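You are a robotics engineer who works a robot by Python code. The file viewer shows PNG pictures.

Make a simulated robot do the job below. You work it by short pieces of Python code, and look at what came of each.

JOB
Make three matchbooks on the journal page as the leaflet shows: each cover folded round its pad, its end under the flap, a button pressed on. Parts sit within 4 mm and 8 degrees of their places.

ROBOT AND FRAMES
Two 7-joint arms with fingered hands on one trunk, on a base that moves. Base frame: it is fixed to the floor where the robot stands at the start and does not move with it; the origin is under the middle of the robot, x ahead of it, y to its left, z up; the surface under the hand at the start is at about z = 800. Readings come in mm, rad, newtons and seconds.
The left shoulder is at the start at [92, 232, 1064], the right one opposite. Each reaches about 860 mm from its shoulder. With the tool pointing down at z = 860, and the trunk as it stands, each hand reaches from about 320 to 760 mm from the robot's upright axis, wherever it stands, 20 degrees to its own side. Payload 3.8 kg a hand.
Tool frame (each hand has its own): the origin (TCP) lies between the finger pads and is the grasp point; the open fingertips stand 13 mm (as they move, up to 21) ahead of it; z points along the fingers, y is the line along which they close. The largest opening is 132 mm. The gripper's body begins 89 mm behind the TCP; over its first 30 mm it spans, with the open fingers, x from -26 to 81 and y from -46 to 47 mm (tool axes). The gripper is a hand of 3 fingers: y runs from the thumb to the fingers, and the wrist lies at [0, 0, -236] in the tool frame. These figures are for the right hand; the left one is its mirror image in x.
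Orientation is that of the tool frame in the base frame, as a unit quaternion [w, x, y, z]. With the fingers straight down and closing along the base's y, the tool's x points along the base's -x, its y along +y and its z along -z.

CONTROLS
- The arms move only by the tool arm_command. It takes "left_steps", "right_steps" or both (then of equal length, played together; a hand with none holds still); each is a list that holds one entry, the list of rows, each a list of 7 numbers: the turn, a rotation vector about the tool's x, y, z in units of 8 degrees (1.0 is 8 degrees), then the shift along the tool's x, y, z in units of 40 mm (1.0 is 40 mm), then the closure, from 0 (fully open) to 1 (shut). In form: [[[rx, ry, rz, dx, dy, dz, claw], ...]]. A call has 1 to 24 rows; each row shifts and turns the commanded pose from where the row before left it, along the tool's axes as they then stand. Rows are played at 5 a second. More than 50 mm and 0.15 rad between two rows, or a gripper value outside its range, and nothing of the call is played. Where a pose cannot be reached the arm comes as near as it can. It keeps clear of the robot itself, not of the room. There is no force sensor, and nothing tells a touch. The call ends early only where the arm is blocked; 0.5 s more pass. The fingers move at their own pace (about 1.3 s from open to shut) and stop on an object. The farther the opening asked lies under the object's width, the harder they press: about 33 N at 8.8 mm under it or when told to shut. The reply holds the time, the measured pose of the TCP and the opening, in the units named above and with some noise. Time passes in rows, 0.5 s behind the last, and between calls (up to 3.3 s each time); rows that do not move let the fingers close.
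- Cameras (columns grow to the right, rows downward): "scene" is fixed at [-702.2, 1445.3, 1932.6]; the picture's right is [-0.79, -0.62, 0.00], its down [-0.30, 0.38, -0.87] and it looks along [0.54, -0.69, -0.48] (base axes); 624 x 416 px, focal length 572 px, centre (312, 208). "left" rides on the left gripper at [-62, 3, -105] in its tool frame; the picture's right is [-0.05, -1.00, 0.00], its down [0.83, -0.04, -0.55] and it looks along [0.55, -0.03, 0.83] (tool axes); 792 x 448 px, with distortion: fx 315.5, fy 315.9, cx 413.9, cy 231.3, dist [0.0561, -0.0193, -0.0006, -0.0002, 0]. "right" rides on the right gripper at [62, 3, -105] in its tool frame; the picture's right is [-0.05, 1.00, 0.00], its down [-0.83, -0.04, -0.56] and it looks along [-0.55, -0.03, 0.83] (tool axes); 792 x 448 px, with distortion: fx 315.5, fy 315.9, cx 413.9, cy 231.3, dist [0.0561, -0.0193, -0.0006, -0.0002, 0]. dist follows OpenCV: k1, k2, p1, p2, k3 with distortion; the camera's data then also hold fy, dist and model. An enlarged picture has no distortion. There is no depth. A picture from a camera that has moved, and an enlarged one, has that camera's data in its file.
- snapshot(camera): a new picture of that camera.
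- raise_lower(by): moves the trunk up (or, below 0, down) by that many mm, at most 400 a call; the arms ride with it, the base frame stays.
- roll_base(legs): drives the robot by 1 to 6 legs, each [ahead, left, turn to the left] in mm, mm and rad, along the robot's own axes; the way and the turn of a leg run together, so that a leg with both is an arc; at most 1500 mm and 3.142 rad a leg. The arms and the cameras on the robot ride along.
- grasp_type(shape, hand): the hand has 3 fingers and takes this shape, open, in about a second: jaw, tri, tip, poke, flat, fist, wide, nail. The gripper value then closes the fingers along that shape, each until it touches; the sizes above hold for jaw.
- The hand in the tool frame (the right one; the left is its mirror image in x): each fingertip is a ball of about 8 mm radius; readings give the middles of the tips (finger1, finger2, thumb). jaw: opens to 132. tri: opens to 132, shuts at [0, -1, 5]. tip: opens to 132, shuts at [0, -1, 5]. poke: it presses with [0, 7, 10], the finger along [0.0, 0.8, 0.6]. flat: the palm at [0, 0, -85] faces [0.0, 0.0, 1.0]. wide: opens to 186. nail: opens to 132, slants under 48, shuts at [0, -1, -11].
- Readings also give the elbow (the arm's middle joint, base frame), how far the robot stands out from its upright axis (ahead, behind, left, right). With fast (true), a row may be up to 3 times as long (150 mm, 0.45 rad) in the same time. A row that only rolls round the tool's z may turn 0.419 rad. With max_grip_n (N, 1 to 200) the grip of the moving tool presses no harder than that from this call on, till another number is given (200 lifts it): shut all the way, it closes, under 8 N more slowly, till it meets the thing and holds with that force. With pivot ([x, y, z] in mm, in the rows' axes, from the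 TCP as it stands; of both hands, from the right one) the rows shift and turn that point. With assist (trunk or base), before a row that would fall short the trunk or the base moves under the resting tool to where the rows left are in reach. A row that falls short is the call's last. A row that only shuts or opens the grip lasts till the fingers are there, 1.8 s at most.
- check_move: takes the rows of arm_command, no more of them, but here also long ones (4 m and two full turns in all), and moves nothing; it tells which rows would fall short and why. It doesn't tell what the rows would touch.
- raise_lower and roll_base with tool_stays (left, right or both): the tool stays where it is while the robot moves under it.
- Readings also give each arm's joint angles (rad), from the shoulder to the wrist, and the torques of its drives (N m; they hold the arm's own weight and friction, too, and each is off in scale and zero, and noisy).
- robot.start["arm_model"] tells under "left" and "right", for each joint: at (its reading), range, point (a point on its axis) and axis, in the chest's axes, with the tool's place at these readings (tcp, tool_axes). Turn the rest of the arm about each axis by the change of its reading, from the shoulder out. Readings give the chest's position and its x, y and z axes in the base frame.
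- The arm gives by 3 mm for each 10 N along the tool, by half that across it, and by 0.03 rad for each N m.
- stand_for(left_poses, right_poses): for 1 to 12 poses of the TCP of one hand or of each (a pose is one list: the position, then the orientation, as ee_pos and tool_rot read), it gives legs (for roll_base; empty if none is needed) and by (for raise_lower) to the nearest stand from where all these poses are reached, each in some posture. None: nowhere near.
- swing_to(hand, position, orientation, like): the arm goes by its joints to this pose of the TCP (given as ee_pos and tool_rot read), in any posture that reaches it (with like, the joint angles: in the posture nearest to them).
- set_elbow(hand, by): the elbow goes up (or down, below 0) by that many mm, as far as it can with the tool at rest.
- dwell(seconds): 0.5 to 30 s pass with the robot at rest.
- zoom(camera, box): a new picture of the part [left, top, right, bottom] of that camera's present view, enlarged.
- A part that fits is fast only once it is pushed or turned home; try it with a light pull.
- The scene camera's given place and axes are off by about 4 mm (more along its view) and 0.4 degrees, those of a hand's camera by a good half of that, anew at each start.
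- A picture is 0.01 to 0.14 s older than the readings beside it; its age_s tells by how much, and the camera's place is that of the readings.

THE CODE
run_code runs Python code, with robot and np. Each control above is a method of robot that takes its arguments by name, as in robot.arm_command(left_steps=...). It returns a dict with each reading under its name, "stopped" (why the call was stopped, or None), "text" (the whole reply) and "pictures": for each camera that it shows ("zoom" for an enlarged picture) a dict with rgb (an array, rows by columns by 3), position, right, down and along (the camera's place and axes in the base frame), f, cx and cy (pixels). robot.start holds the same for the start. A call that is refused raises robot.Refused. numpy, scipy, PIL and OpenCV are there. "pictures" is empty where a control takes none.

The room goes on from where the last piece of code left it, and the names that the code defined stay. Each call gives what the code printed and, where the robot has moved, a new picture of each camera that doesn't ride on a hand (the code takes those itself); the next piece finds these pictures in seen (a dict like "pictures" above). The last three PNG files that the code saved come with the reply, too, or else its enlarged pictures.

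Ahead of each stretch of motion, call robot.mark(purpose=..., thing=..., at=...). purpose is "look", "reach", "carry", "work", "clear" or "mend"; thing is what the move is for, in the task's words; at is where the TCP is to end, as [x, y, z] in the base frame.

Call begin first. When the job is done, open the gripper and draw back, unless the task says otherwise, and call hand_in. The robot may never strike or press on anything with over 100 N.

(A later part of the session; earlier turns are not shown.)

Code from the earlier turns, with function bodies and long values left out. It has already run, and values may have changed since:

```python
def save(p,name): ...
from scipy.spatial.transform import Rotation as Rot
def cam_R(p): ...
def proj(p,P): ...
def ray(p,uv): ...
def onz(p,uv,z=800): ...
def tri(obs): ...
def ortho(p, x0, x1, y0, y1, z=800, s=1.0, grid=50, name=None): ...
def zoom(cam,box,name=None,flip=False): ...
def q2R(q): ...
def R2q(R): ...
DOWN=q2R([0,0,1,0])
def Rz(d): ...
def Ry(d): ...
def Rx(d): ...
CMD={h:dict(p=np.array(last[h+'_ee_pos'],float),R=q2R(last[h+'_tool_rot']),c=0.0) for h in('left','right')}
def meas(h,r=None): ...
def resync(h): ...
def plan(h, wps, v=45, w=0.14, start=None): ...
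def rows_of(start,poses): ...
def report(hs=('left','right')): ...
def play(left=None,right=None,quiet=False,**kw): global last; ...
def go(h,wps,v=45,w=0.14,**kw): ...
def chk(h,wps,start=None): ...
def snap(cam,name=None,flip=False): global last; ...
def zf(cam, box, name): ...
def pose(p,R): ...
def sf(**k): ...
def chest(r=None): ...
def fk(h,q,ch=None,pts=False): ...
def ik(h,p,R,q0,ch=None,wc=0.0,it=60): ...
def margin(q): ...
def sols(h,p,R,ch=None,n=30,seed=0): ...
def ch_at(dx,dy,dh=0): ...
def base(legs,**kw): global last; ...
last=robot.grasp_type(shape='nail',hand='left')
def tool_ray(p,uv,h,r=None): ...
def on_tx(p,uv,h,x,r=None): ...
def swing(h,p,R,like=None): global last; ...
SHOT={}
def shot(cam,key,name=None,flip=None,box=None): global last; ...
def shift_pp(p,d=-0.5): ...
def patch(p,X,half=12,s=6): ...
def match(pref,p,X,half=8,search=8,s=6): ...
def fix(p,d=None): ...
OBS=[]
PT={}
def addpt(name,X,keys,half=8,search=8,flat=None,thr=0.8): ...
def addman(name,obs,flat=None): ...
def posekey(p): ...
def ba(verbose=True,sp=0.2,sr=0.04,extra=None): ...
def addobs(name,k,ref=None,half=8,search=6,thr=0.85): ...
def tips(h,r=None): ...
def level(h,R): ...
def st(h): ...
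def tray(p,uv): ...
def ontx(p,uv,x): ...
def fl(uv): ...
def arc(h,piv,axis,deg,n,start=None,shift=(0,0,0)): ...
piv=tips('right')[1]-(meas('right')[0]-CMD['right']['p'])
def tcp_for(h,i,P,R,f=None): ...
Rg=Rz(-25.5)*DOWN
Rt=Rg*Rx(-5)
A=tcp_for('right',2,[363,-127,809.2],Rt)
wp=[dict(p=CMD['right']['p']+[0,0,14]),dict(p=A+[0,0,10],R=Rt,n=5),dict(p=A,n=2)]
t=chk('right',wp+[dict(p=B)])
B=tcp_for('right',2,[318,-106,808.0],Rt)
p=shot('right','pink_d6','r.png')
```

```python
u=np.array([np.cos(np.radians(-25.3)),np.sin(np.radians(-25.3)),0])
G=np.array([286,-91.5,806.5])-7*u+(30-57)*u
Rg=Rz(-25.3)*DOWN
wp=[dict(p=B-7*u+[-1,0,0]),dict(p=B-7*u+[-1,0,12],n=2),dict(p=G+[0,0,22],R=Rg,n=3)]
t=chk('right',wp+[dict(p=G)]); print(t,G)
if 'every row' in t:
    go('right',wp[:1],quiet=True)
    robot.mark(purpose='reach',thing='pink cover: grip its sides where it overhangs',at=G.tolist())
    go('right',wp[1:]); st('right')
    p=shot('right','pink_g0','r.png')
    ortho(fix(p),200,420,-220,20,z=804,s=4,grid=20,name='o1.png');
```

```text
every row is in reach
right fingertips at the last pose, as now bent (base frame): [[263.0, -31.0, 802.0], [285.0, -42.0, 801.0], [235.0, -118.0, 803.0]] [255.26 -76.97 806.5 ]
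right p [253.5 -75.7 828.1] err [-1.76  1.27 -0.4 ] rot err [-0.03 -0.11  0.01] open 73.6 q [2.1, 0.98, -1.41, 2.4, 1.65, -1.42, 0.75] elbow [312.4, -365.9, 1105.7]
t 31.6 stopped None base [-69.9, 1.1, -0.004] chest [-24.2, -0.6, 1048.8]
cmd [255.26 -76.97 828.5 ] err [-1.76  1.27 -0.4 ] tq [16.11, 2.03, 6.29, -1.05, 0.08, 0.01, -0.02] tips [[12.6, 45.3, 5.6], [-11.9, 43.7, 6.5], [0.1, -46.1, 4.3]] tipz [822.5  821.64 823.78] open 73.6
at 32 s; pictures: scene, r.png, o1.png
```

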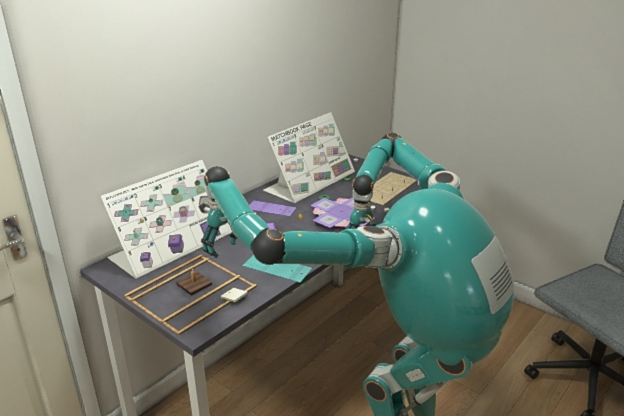

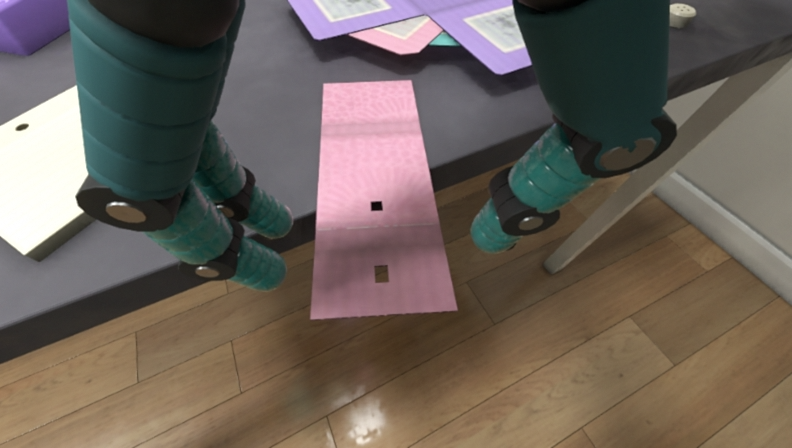

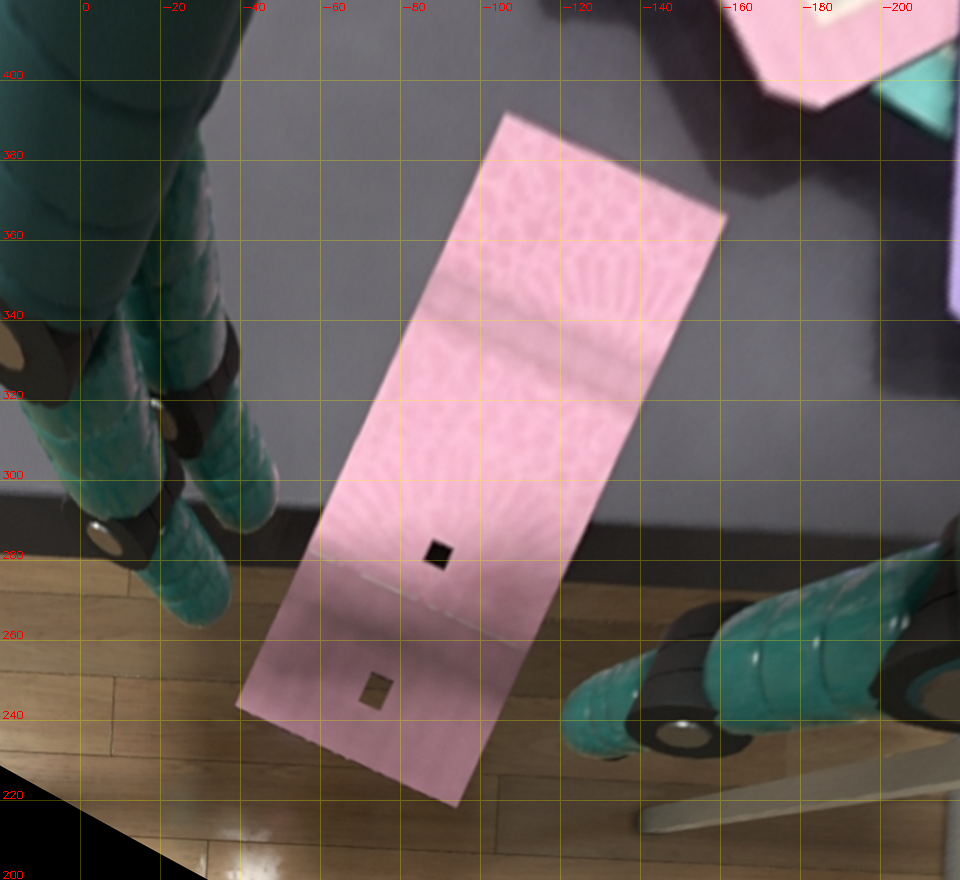

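```python
Rg=Rz(-24.6)*DOWN
G=np.array([254.8,-78,806.8])
go('right',[dict(p=G,R=Rg,n=3)],quiet=True); st('right')
go('right',[dict(c=0.70,cnow=True)],quiet=True,max_grip_n=8); st('right')
p=shot('right','pink_g1','r.png')
shot('right','pink_g1z','z1.png',box=[792-560,448-320,792-220,448-128]);
```

```text
cmd [254.8 -78.  806.8] err [-1.   0.8  1. ] tq [16.21, 2.16, 6.16, -0.48, -0.05, 0.03, 0.09] tips [[12.6, 44.4, 6.0], [-11.9, 43.7, 6.5], [0.1, -46.1, 4.3]] tipz [801.79 801.34 803.48] open 73.6
cmd [254.8 -78.  806.8] err [-1.   0.6  1.2] tq [16.25, 2.42, 6.19, -0.63, -0.03, 0.01, 0.03] tips [[12.3, 25.5, 5.0], [-12.0, 25.7, 4.5], [-0.9, -26.1, 2.5]] tipz [802.99 803.53 805.49] open 37.9
at 34 s; pictures: scene, r.png, z1.png
```

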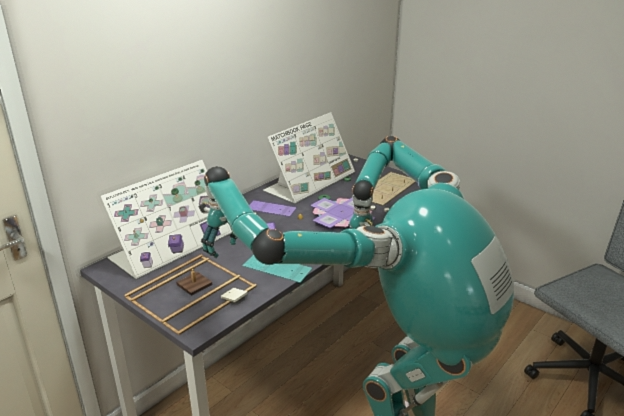

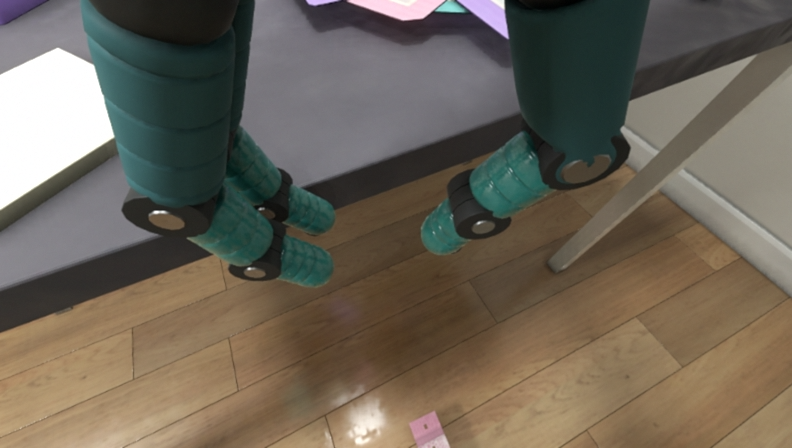

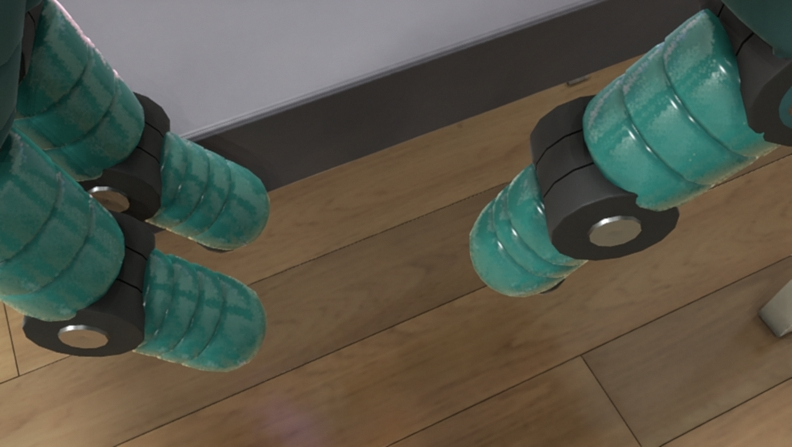

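```python
p=shot('right','floor1','z1.png',box=[792-500,0,792-368,75])
print(onz(fix(SHOT['pink_g1']),fl((426,426)),1),onz(fix(SHOT['pink_g1']),fl((434,447)),1))
q=shot('scene','floor_s','z2.png',box=[300,300,474,416])
q=shot('left','floor_l','l.png')
print(proj(fix(q),onz(fix(SHOT['pink_g1']),fl((434,447)),1)))
```

```text
[ 160.17 -148.05    1.  ] [ 118.83 -142.88    1.  ]
[569.27 153.94]
at 34 s; pictures: z1.png, z2.png, l.png
```

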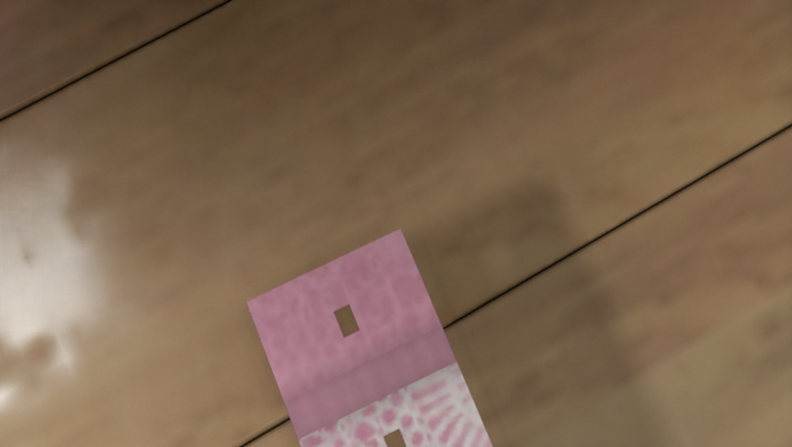

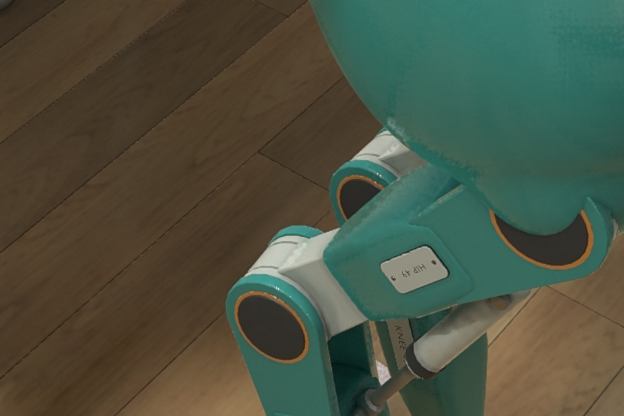

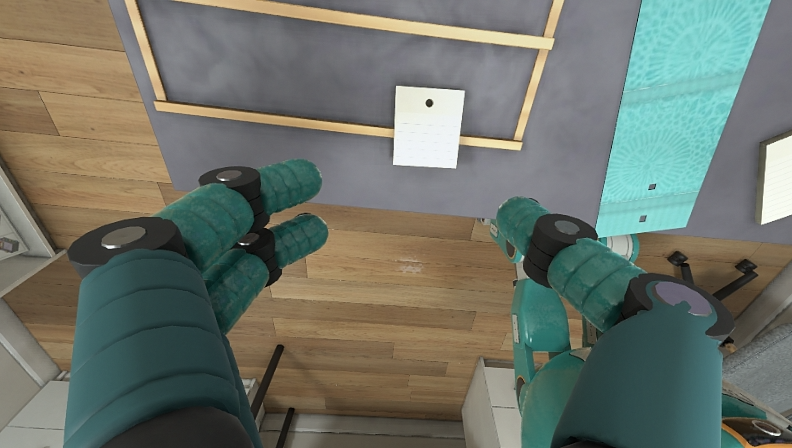

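```python
robot.mark(purpose='mend',thing='look for the fallen pink cover',at=[250,-130,840])
wp=[dict(p=[248,-85,825],c=0.3,n=1),dict(p=[250,-130,840],R=Rz(-10)*Ry(22)*DOWN,c=0.0)]
t=chk('right',wp); print(t)
if 'every row' in t:
    go('right',wp)
    p=shot('right','floor2','r.png')
```

```text
every row is in reach
right fingertips at the last pose, as now bent (base frame): [[241.0, -102.0, 840.0], [263.0, -106.0, 831.0], [244.0, -155.0, 837.0]]
right p [ 248.7 -128.1  841.1] err [-1.3  1.9  1.1] rot err [0.43 0.18 0.11] open 130.9 q [1.95, 1.22, -1.34, 2.23, 2.03, -1.44, 0.01] elbow [270.8, -434.4, 1091.3]
t 35.6 stopped None base [-69.9, 1.1, -0.004] chest [-24.3, -0.6, 1048.5]
at 36 s; pictures: scene, r.png
```

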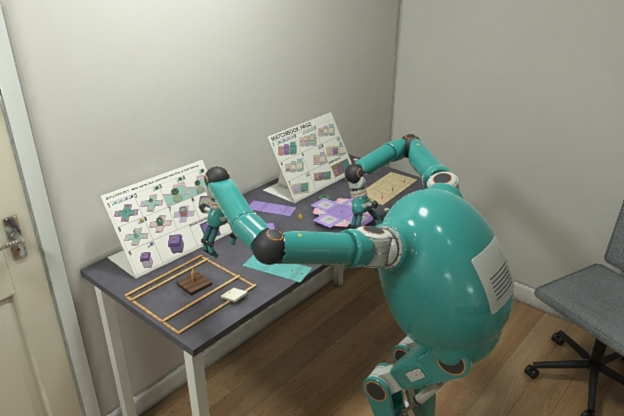

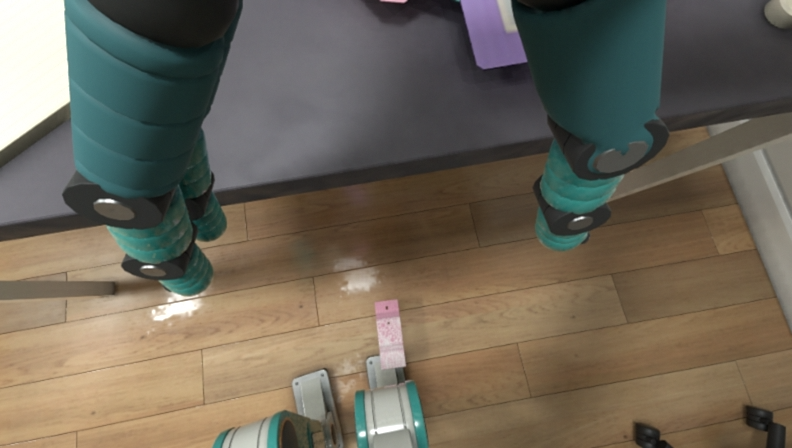

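```python
p=shot('right','floor2z','z1.png',box=[792-480,448-395,792-300,448-293])
p2=shot('right','floor2y','z2.png',box=[792-560,0,792-200,203])
```

```text
at 36 s; pictures: z1.png, z2.png
```

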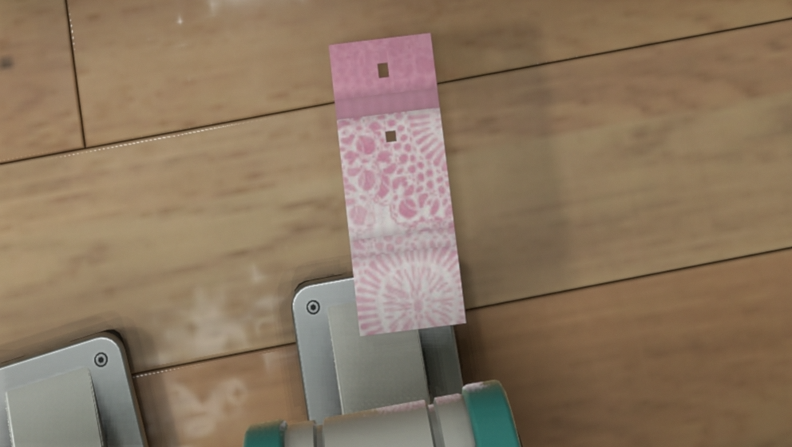

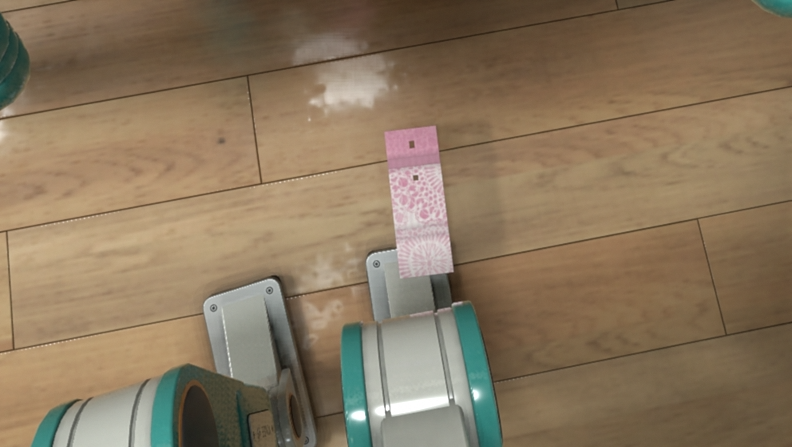

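```python
a=fix(SHOT['floor1']); b=fix(SHOT['floor2z'])
def fz(uv): return (791-uv[0],446-uv[1])
print(SHOT['floor1']['rgb'].shape,SHOT['floor2z']['rgb'].shape)
for ua,ub in[((247,301),(329.5,45)),((401,229),(431,33)),((346.5,321),(383,70))]:
    print(tri([(a,fz(ua)),(b,fz(ub))]))
cs=[(329.5,45),(431,33),(466,323.5),(360,335.5)]
for z in(0,60,100,120,140):
    P=np.array([onz(b,fz(c),z) for c in cs]); print(z,P[:,:2].round(1).tolist(),[round(np.linalg.norm(P[i]-P[(i+1)%4]),1) for i in range(4)])
print('foot',onz(b,fz((293,290)),15),onz(b,fz((120,333)),15))
```

```text
(447, 792, 3) (447, 792, 3)
(array([ 183.76, -108.8 ,   96.2 ]), [np.float64(2.187071379765625), np.float64(2.1870713797656607)])
(array([ 176.58, -170.29,   90.97]), [np.float64(2.0804646019397395), np.float64(2.080464601939757)])
(array([ 162.24, -137.01,   94.72]), [np.float64(1.9863040378555892), np.float64(1.9863040378556032)])
0 [[176.3, -108.2], [168.8, -176.1], [-12.1, -155.7], [-3.8, -87.7]] [np.float64(68.3), np.float64(182.0), np.float64(68.5), np.float64(181.3)]
60 [[179.7, -109.2], [172.7, -172.8], [3.1, -153.7], [10.8, -89.9]] [np.float64(64.1), np.float64(170.7), np.float64(64.2), np.float64(170.0)]
100 [[182.0, -109.8], [175.3, -170.6], [13.2, -152.3], [20.5, -91.4]] [np.float64(61.2), np.float64(163.1), np.float64(61.4), np.float64(162.5)]
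120 [[183.1, -110.1], [176.6, -169.6], [18.2, -151.7], [25.4, -92.1]] [np.float64(59.8), np.float64(159.4), np.float64(60.0), np.float64(158.7)]
140 [[184.3, -110.4], [177.9, -168.5], [23.2, -151.0], [30.3, -92.9]] [np.float64(58.4), np.float64(155.6), np.float64(58.6), np.float64(155.0)]
foot [ 35.51 -52.76  15.  ] [35.11 59.04 15.  ]
at 36 s; pictures: none, as the robot has not moved
```

```python
q=fix(SHOT['floor_l'])
for uv in[(485,358),(515,368),(460,420),(290,420),(278,348),(292,410),(240,380),(5,160),(150,215)]:
    print(uv,onz(q,uv,0).round(0),onz(q,uv,750).round(0))
print(chk('right',[dict(p=[200,-200,600],R=DOWN),dict(p=[160,-140,112])]))
print(chk('right',[dict(p=[200,-200,600],R=DOWN),dict(p=[260,-140,112])]))
print(chk('right',[dict(p=[200,-200,600],R=DOWN),dict(p=[260,-200,450])]))
for P in([160,-140,112],[260,-140,112],[300,-140,15],[400,-140,15],[160,-140,200]):
    print(P,sf(right_poses=[pose(P,DOWN)]).replace('\n',' '))
```

```text
(485, 358) [-1079.   -58.     0.] [ -7. 279. 750.]
(515, 368) [-1160.  -246.     0.] [-33. 219. 750.]
(460, 420) [-1760.    -7.     0.] [-224.  295.  750.]
(290, 420) [-1805.  1137.     0.] [-239.  659.  750.]
(278, 348) [-1044.  1088.     0.] [  4. 643. 750.]
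(292, 410) [-1679.  1105.     0.] [-198.  649.  750.]
(240, 380) [-1350.  1357.     0.] [-94. 729. 750.]
(5, 160) [ -19. 1841.    0.] [330. 883. 750.]
(150, 215) [-220. 1433.    0.] [266. 753. 750.]
right hand would fall short: row 2 (row 2: the arm is stretched; short by 95.0 mm and 0.0 rad; the last pose is in reach with the trunk moved by -150.0 mm; with assist the robot looks for a place from which the rows are in reach)
right fingertips at the last pose, as now bent (base frame): [[147.0, -67.0, 107.0], [171.0, -67.0, 107.0], [159.0, -215.0, 108.0]]
right hand would fall short: row 2 (row 2: the arm is stretched; short by 119.0 mm and 0.0 rad; the last pose is in reach with the trunk moved by -200.0 mm; with assist the robot looks for a place from which the rows are in reach)
right fingertips at the last pose, as now bent (base frame): [[247.0, -67.0, 107.0], [271.0, -67.0, 107.0], [259.0, -215.0, 108.0]]
every row is in reach
right fingertips at the last pose, as now bent (base frame): [[248.0, -127.0, 445.0], [272.0, -127.0, 445.0], [260.0, -275.0, 446.0]]
[160, -140, 112] legs: [[0.0, 75.0, 0.0]] by: -300.0
[260, -140, 112] legs: [] by: -300.0
[300, -140, 15] legs: [[75.0, 75.0, 0.0]] by: -300.0
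[400, -140, 15] legs: [[150.0, 0.0, 0.0], [0.0, 0.0, 0.262]] by: -300.0
[160, -140, 200] legs: [[0.0, 75.0, 0.0]] by: -200.0
at 36 s; pictures: scene
```

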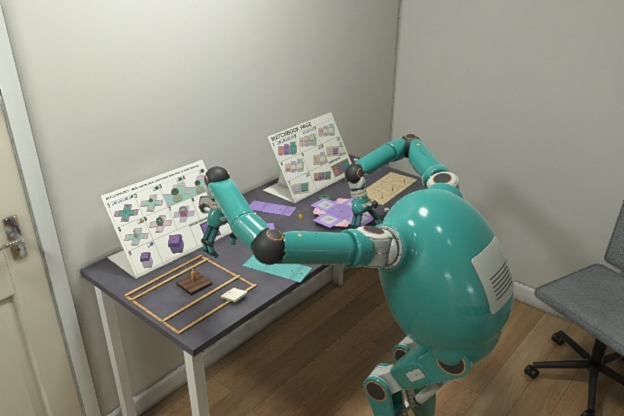

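```python
OBS[:]=[o for o in OBS if o[0] not in('lp_c','pg_c1')]
Rt=DOWN*Rx(-10)
A=tcp_for('left',2,[384.5,191.5,809.6],Rt,f=[0,-58,4])
robot.mark(purpose='reach',thing='teal cover',at=A.tolist())
wp=[dict(p=A+[10,30,60],R=Rt,c=0.25),dict(p=A+[0,0,9],n=3)]
t=chk('left',wp+[dict(p=A),dict(p=A+[-44,-15,0])]); print(t)
if 'every row' in t:
    go('left',wp); st('left')
    p=shot('left','teal_h1','l.png')
    ortho(fix(p),260,460,60,400,z=804,s=3,grid=20,name='o1.png');
```

```text
every row is in reach
left fingertips at the last pose, as now bent (base frame): [[353.0, 273.0, 831.0], [329.0, 273.0, 831.0], [341.0, 191.0, 818.0]]
left p [384.4 248.5 834.5] err [-0.1   0.58  1.89] rot err [-0.02 -0.12  0.1 ] open 95.8 q [1.93, 1.36, -1.34, 2.09, -1.54, 1.62, -0.4] elbow [240.0, 468.1, 1095.6]
t 37.7 stopped None base [-69.9, 1.1, -0.004] chest [-24.8, -0.3, 1047.7]
cmd [384.5  247.92 832.61] err [-0.1   0.58  1.89] tq [9.77, 3.61, 4.73, -1.04, -0.17, -0.02, -0.08] tips [[-11.8, 57.7, 4.9], [11.9, 57.3, 5.3], [-0.2, -59.6, 3.8]] tipz [839.7  839.19 820.42] open 95.8
at 38 s; pictures: scene, l.png, o1.png
```

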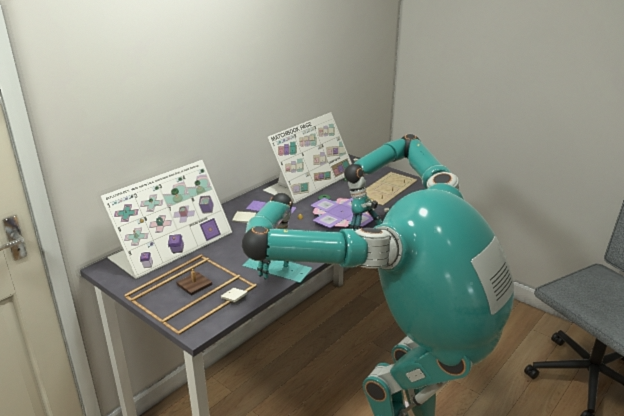

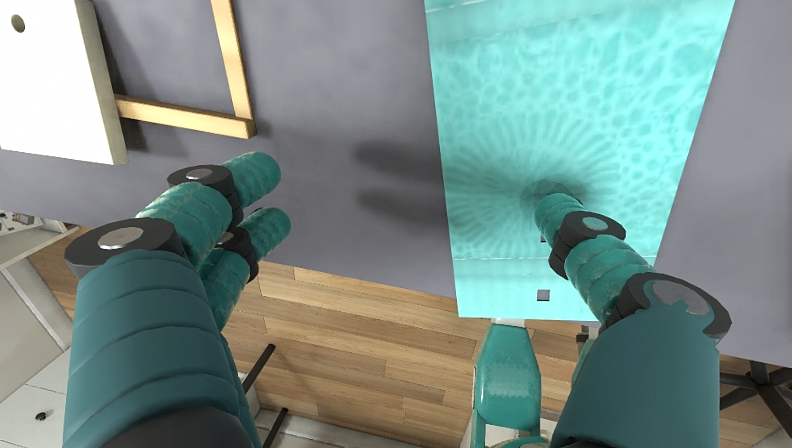

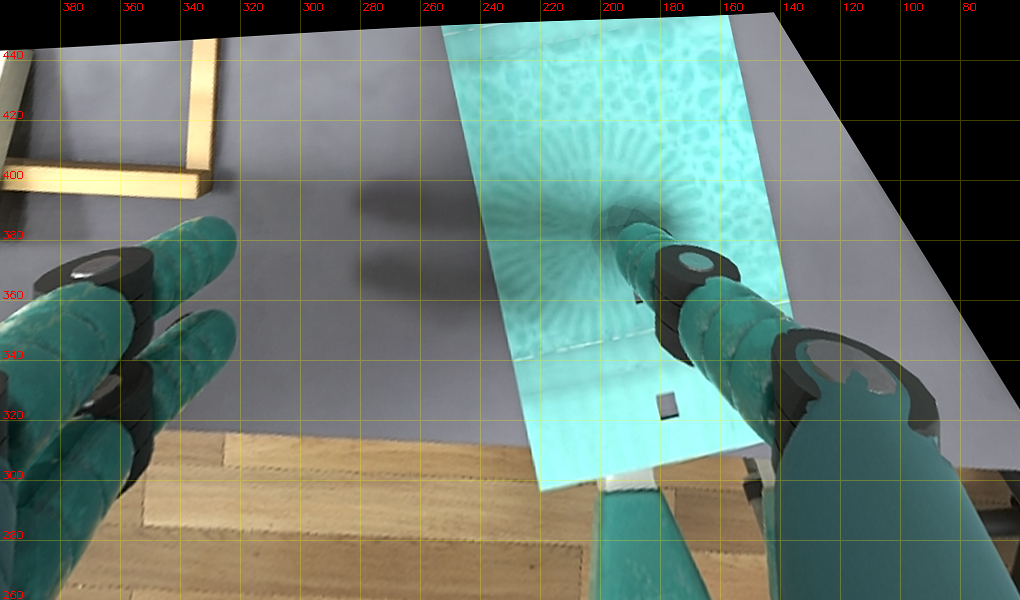

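```python
addobs('te_slot','teal_h1',half=6)
A=tcp_for('left',2,[384.5,191.5,808.5],Rt)
robot.mark(purpose='work',thing='draw the teal cover over the table edge',at=(A+[-45,-15,0]).tolist())
go('left',[dict(p=A,n=3)],quiet=True); st('left')
go('left',[dict(p=A+[-45,-15,0],n=3)],quiet=True); st('left'); print(tips('left'))
p=shot('left','teal_h2','l.png')
ortho(fix(p),220,420,60,400,z=804,s=3,grid=20,name='o1.png');
```

```text
te_slot teal_h1 [ 0.26 -1.12] 0.96
cmd [384.3  249.53 822.59] err [1.2  0.27 1.91] tq [9.34, 4.13, 4.51, -0.31, 0.01, -0.03, -0.05] tips [[-11.8, 57.7, 4.9], [11.9, 57.3, 5.3], [-0.2, -58.1, 3.8]] tipz [829.59 829.07 810.8 ] open 95.8
cmd [339.3  234.53 822.59] err [-0.1   0.57  1.71] tq [8.57, 3.3, 3.96, -0.75, 0.01, -0.03, -0.08] tips [[-11.8, 57.7, 4.9], [11.9, 57.3, 5.3], [-0.2, -58.1, 3.8]] tipz [829.39 828.87 810.6 ] open 95.8
[[350.88 292.81 829.39]
 [327.19 292.44 828.87]
 [339.53 178.51 810.6 ]]
at 40 s; pictures: scene, l.png, o1.png
```

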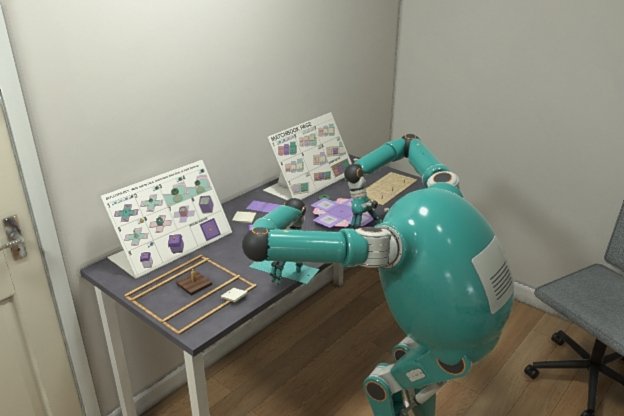

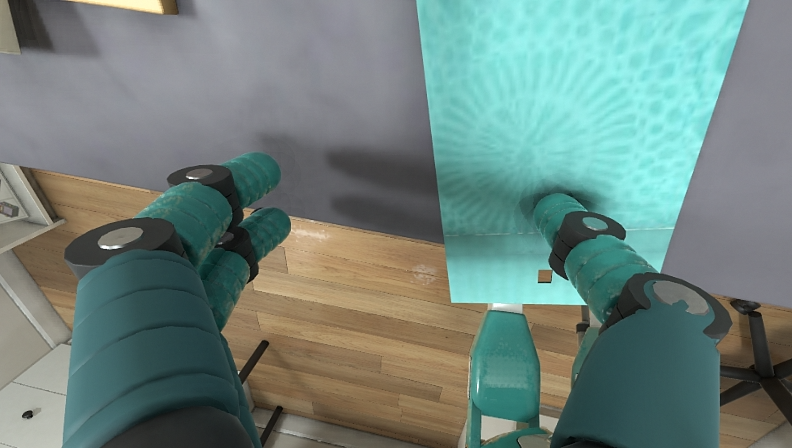

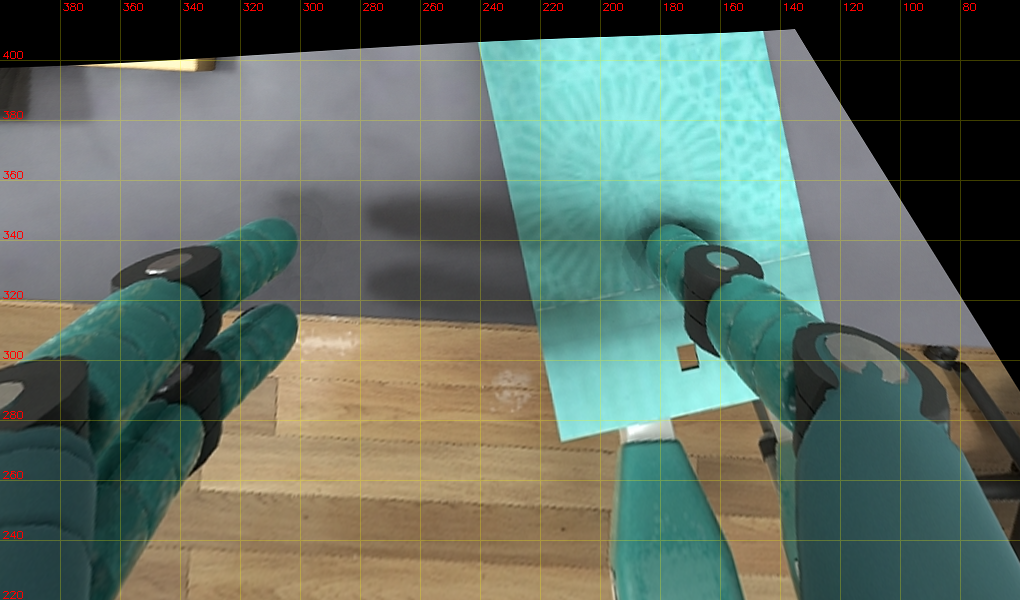

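```python
go('left',[dict(p=A+[-45,-15,-1.8])],quiet=True); st('left')
go('left',[dict(p=A+[-66,-22,-1.8],n=2)],quiet=True); st('left'); print(tips('left'))
p=shot('left','teal_h3','l.png')
ortho(fix(p),220,420,60,400,z=804,s=3,grid=20,name='o1.png');
```

```text
cmd [339.3  234.53 820.79] err [-0.1   0.27  3.21] tq [7.47, 3.51, 3.44, -0.25, -0.09, -0.13, -0.08] tips [[-11.8, 57.7, 4.9], [11.9, 57.3, 5.3], [-0.2, -58.1, 3.8]] tipz [828.88 828.32 810.52] open 95.8
cmd [318.3  227.53 820.79] err [1.9  0.37 2.81] tq [6.9, 3.07, 3.07, -0.28, 0.28, -0.04, -0.19] tips [[-11.8, 57.7, 4.9], [11.9, 57.3, 5.3], [0.3, -58.4, 3.4]] tipz [828.29 827.63 810.7 ] open 98.2
[[331.77 285.66 828.29]
 [308.08 285.26 827.63]
 [320.2  170.84 810.7 ]]
at 41 s; pictures: scene, l.png, o1.png
```

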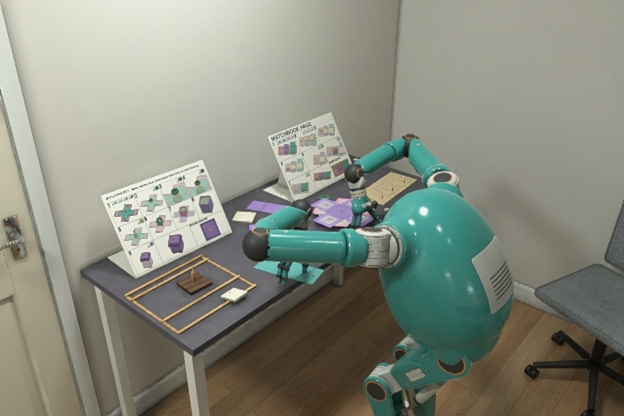

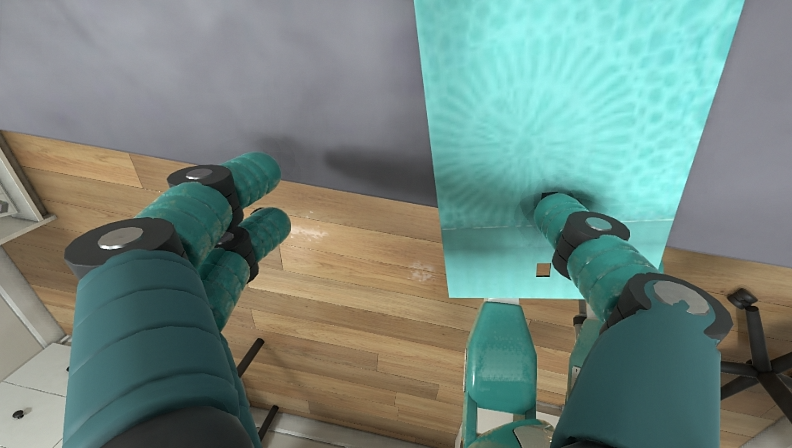

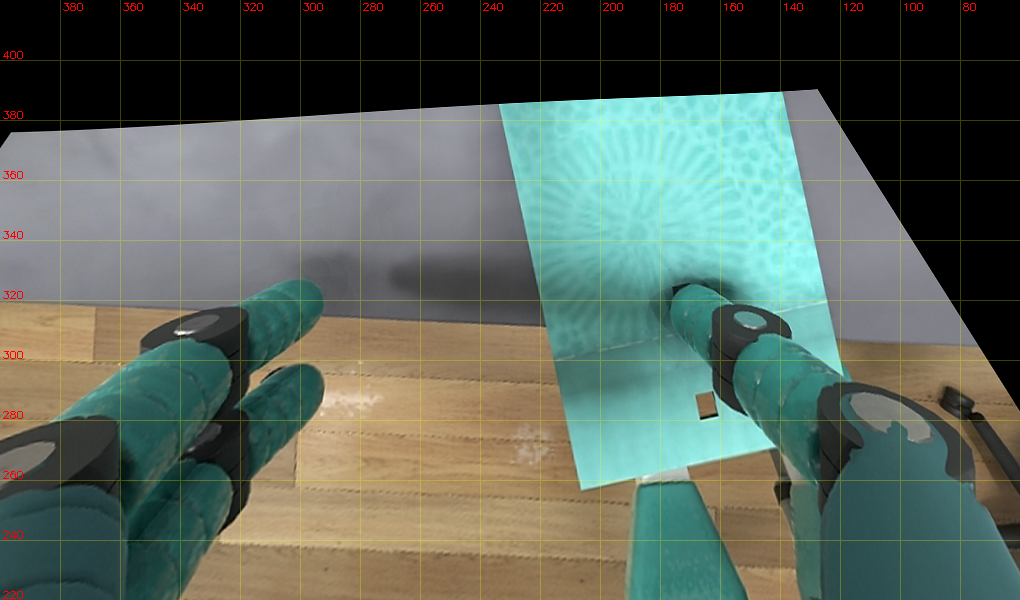

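```python
a=fix(SHOT['Z7']); b=fix(SHOT['pink_hover'])
print('mid pad top',[onz(a,fz(uv),812).round(1) for uv in[(74,188),(314,113),(348,199),(76,293),(213,228)]])
print('mid pad (hover)',[onz(b,fl(uv),812).round(1) for uv in[(32,65),(57,100),(33,127)]])
print('lid',[onz(b,fl(uv),803).round(1) for uv in[(22,317),(85,215)]],[onz(fix(SHOT['pink_d1']),fl(uv),803).round(1) for uv in[(28,129),(105,75)]],[onz(fix(SHOT['pink_d5']),fl(uv),803).round(1) for uv in[(7,185),(78,127)]])
print('bead',onz(b,fl((264,125)),812),onz(fix(SHOT['pink_d5']),fl((304,28)),812))
print({k:PT[k] for k in('pu_hole','pu_slot','pu_c1','pu_c2')})
ortho(b,440,860,-250,150,z=803.5,s=2,grid=20,name='o1.png');
```

```text
mid pad top [array([771. ,  66.3, 812. ]), array([806.,   2., 812.]), array([734.6, -40.1, 812. ]), array([700.2,  25.1, 812. ]), array([728.2,  -0.3, 812. ])]
mid pad (hover) [array([804.6,   2.6, 812. ]), array([725.2,  -0.7, 812. ]), array([698.3,  24.2, 812. ])]
lid [array([526.7,  72.8, 803. ]), array([581.8,  23. , 803. ])] [array([530.4,  74.8, 803. ]), array([574.1,  32.4, 803. ])] [array([528.5,  75.9, 803. ]), array([561.5,  39.2, 803. ])]
bead [ 569.35 -121.87  812.  ] [ 569.56 -122.86  812.  ]
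{'pu_hole': array([ 683.75, -128.71,  804.46]), 'pu_slot': array([ 648.55, -140.84,  804.49]), 'pu_c1': array([ 618.63, -110.97,  804.5 ]), 'pu_c2': array([ 642.35, -183.68,  804.41])}
at 41 s; pictures: o1.png
```

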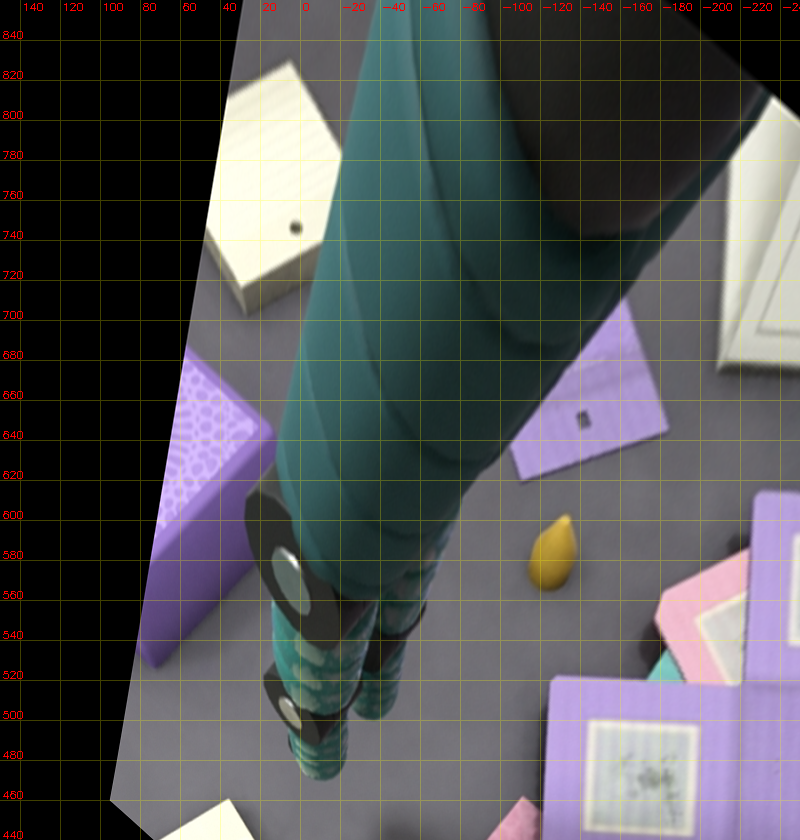

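```python
robot.mark(purpose='reach',thing='purple cover',at=[718.6,-117,816])
Rq=Rz(19-90)*DOWN
wl=[dict(p=CMD['left']['p']+[0,5,25]),dict(p=[330,400,960],R=DOWN)]
wr=[dict(p=[290,-130,885],R=Rz(-20)*Ry(12)*DOWN),dict(p=[588,-117,880],R=Rq,c=0.17)]
t=chk('left',wl)+chk('right',wr); print(t)
if t.count('every row')==2:
    play(left=plan('left',wl),right=plan('right',wr))
    base([[130,0,0]])
    p=shot('right','pur_h1','r.png')
    ortho(fix(p),560,860,-260,40,z=804,s=3,grid=20,name='o1.png');
```

```text
every row is in reach
left fingertips at the last pose, as now bent (base frame): [[343.0, 457.0, 956.0], [319.0, 457.0, 956.0], [331.0, 341.0, 957.0]]every row is in reach
right fingertips at the last pose, as now bent (base frame): [[654.0, -81.0, 875.0], [662.0, -104.0, 875.0], [516.0, -141.0, 876.0]]
left p [330.6 399.  959.6] err [ 0.6 -1.  -0.4] rot err [ 0.    0.   -0.11] open 99.0 q [1.95, 1.95, -1.15, 2.03, -1.19, 1.71, -0.98] elbow [72.7, 539.9, 1147.9]
right p [ 585.4 -115.7  880.1] err [-2.6  1.3  0.1] rot err [-0.05  0.32  0.22] open 110.6 q [2.18, 0.72, -1.49, 0.93, 1.79, -1.58, 0.35] elbow [338.2, -284.3, 1108.8]
t 43.0 stopped None base [-69.9, 1.1, -0.004] chest [-24.4, 0.4, 1048.2]
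base [58.8, 2.9, 0.003] None chest [111.6, 0.7, 1046.0] out [740.0, 280.0, 615.0, 355.0]
at 44 s; pictures: scene, r.png, o1.png
```

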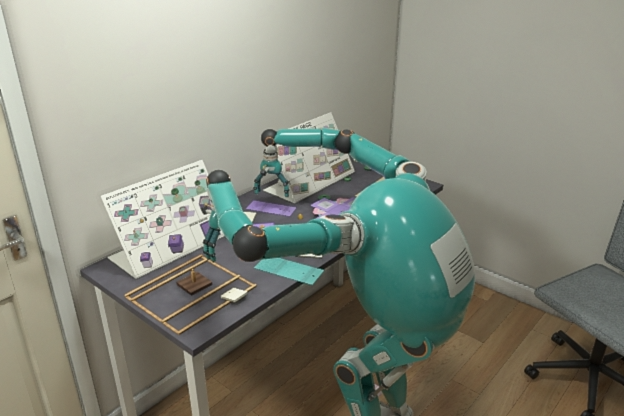

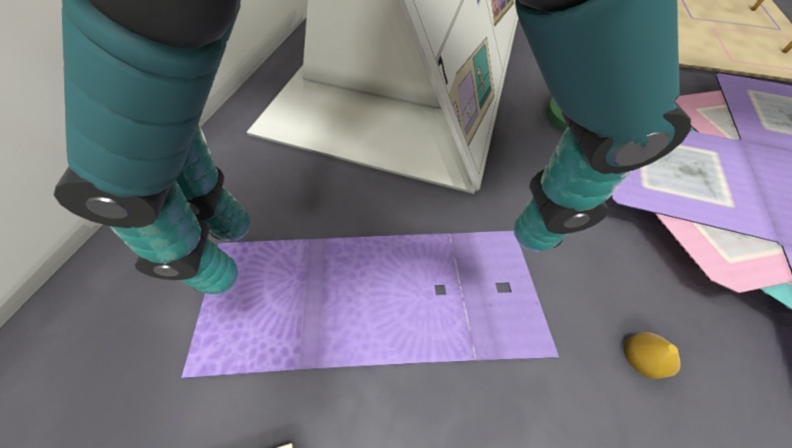

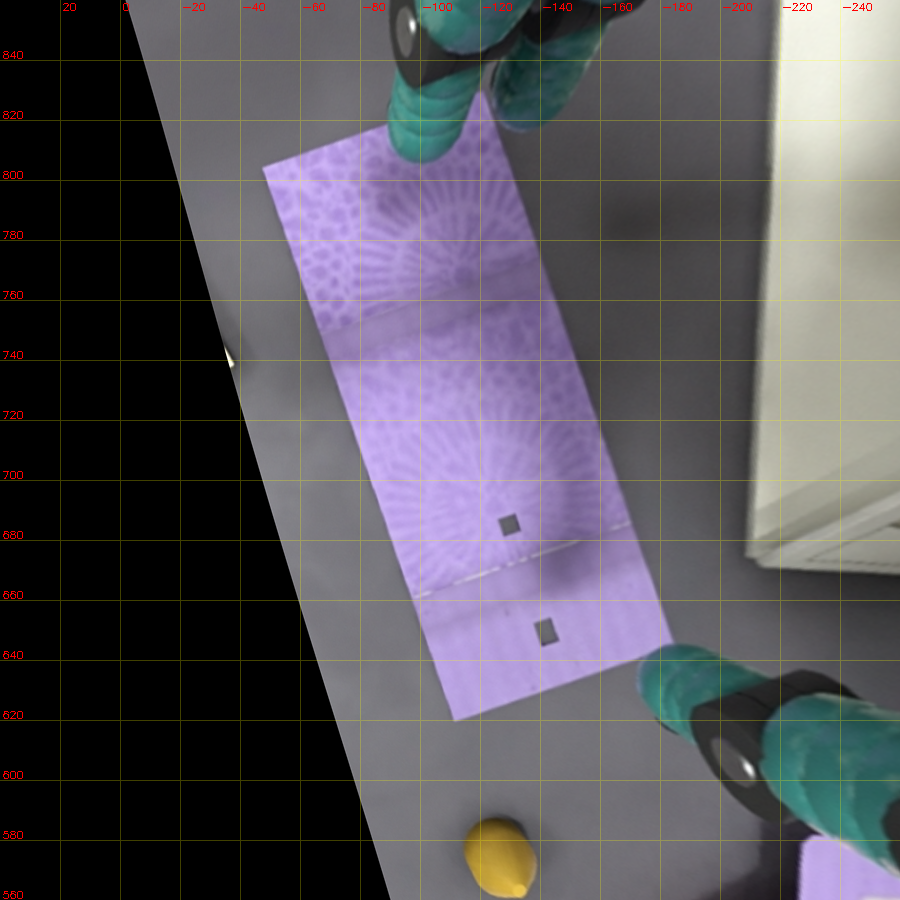

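```python
shot('right','pur_h1z',box=[792-580,448-380,792-300,448-222])
for n in('pu_hole','pu_slot','pu_c1'): addobs(n,'pur_h1z')
def card_pose(h,end,head,z,dl,s=93):
    u=np.array([np.cos(np.radians(head)),np.sin(np.radians(head)),0])
    R=Rz(head-90)*DOWN*dl; f=np.array(last[h+'_fingertips'])
    mid=R.apply((f[2]+(f[0]+f[1])/2)/2)
    return dict(p=np.array([end[0],end[1],z])+s*u-mid,R=R)
dl=Rq.inv()*level('right',Rq); print(np.degrees(dl.as_rotvec()))
w0=card_pose('right',(631.3,-147.9),19,818,dl)
go('right',[dict(w0,n=4)]); st('right')
```

```text
pu_hole pur_h1z [3.1  0.35] 0.91
pu_slot pur_h1z [3.82 0.68] 0.96
pu_c1 pur_h1z [4.34 0.06] 0.96
[-0.75  1.13  0.  ]
right p [ 717.7 -117.1  823.7] err [-2.15  0.44  0.67] rot err [-0.38 -0.32 -0.2 ] open 109.8 q [2.08, 0.74, -1.48, 1.01, 1.74, -1.47, 0.39] elbow [471.7, -295.4, 1079.6]
t 45.6 stopped None base [58.7, 2.9, 0.003] chest [106.2, 1.9, 1047.0]
cmd [ 719.85 -117.54  823.03] err [-2.15  0.44  0.67] tq [25.04, 3.61, 6.27, -0.99, -0.07, 0.05, 0.08] tips [[12.4, 63.0, 6.1], [-12.1, 61.7, 5.6], [-0.1, -63.7, 4.2]] tipz [818.77 818.96 818.46] open 109.8
at 46 s; pictures: scene, 152_zoom.png
```

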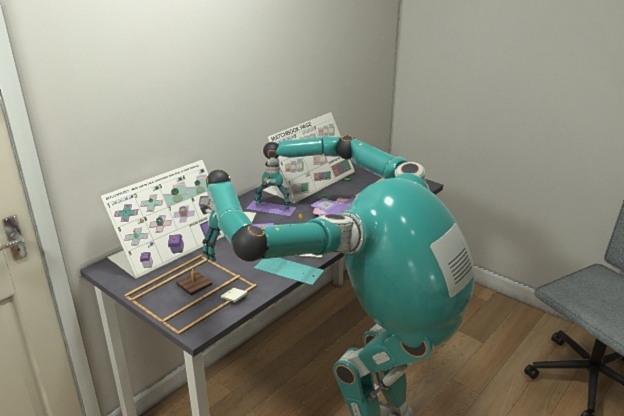

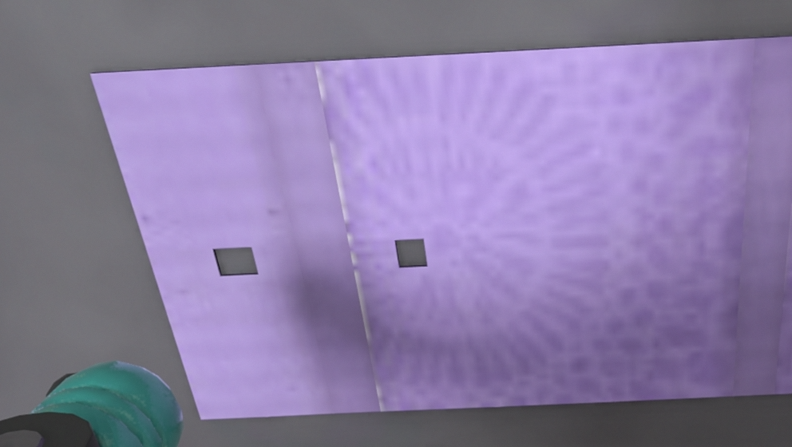

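```python
OBS[:]=[o for o in OBS if o[1]!='pur_h1z']
robot.mark(purpose='work',thing='slide the purple cover to the table edge',at=[344,-65,813])
zp=807.8
go('right',[dict(card_pose('right',(631.3,-147.9),19,zp,dl),n=3)],quiet=True); st('right')
go('right',[dict(card_pose('right',(617,-106),5,zp,dl),n=3),dict(card_pose('right',(598,-64),-9,zp,dl),n=3)],quiet=True); st('right')
p=shot('right','pur_d1','r.png')
ortho(fix(p),540,840,-220,60,z=803.5,s=3,grid=20,name='o1.png');
```

```text
cmd [ 719.85 -117.54  812.83] err [-2.75 -0.56  1.77] tq [23.58, 3.89, 5.87, -1.39, -0.04, -0.1, -0.06] tips [[12.4, 63.0, 6.1], [-12.1, 61.7, 5.6], [-0.1, -63.7, 4.2]] tipz [809.5  809.69 809.54] open 109.8
cmd [690.44 -78.77 812.83] err [-3.84  1.67  1.27] tq [23.52, 3.34, 6.68, -0.93, -0.08, 0.17, 0.08] tips [[12.4, 63.0, 6.1], [-12.1, 61.7, 5.6], [-0.1, -63.7, 4.2]] tipz [809.29 809.35 808.81] open 110.4
at 48 s; pictures: scene, r.png, o1.png
```

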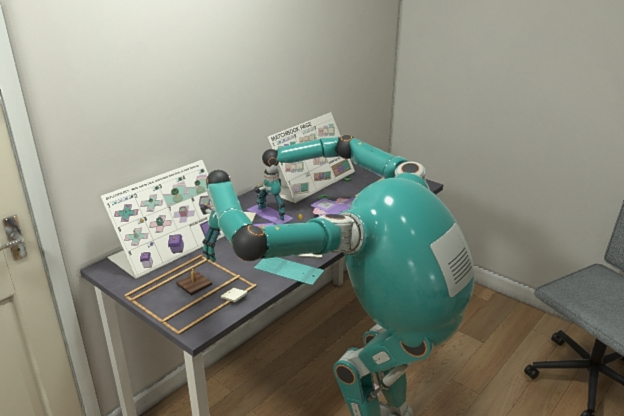

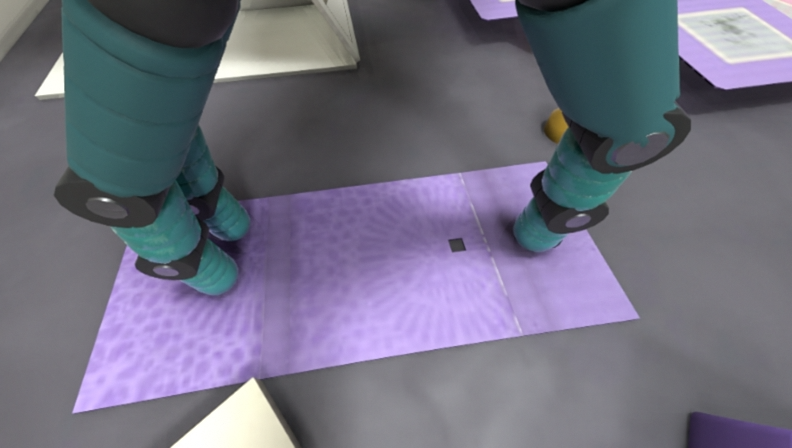

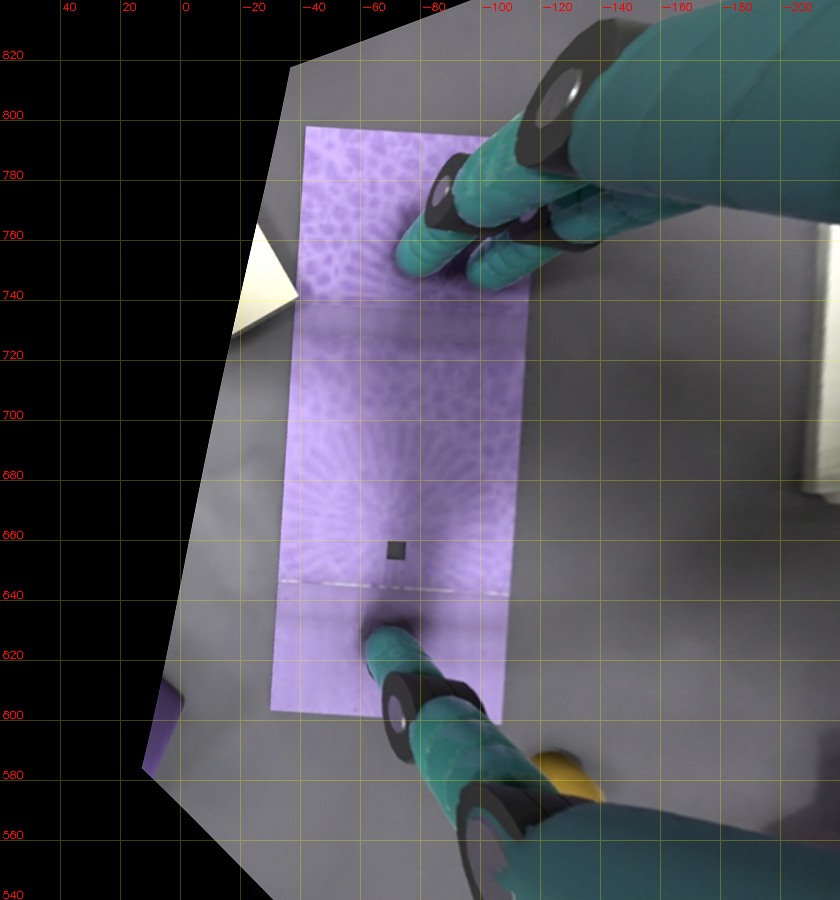

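```python
p0=CMD['right']['p'].copy()
wp=[dict(p=p0+[-70,2,-0.3]),dict(p=p0+[-290,12,-0.3])]
print(chk('right',wp+[dict(p=p0+[-350,14,-0.3])]))
t=chk('right',wp)
if 'every row' in t:
    go('right',wp,v=30); st('right')
    p=shot('right','pur_d2','r.png')
    ortho(fix(p),240,540,-220,60,z=803.5,s=3,grid=20,name='o1.png');
```

```text
every row is in reach
right fingertips at the last pose, as now bent (base frame): [[403.0, -62.0, 808.0], [398.0, -86.0, 807.0], [275.0, -54.0, 807.0]]
right p [397.4 -65.5 814.5] err [-3.04  1.27  1.97] rot err [-0.02 -0.06  0.08] open 110.2 q [2.16, 0.97, -1.55, 2.36, 1.6, -1.31, 2.01] elbow [445.5, -357.5, 1122.5]
t 50.9 stopped None base [58.7, 2.9, 0.003] chest [105.9, -1.1, 1049.5]
cmd [400.44 -66.77 812.53] err [-3.04  1.27  1.97] tq [13.59, 1.77, 4.67, -0.39, 0.19, 0.09, -0.03] tips [[12.4, 63.0, 6.1], [-11.6, 62.6, 5.3], [-1.0, -65.2, 3.5]] tipz [809.53 809.86 810.06] open 110.2
at 51 s; pictures: scene, r.png, o1.png
```

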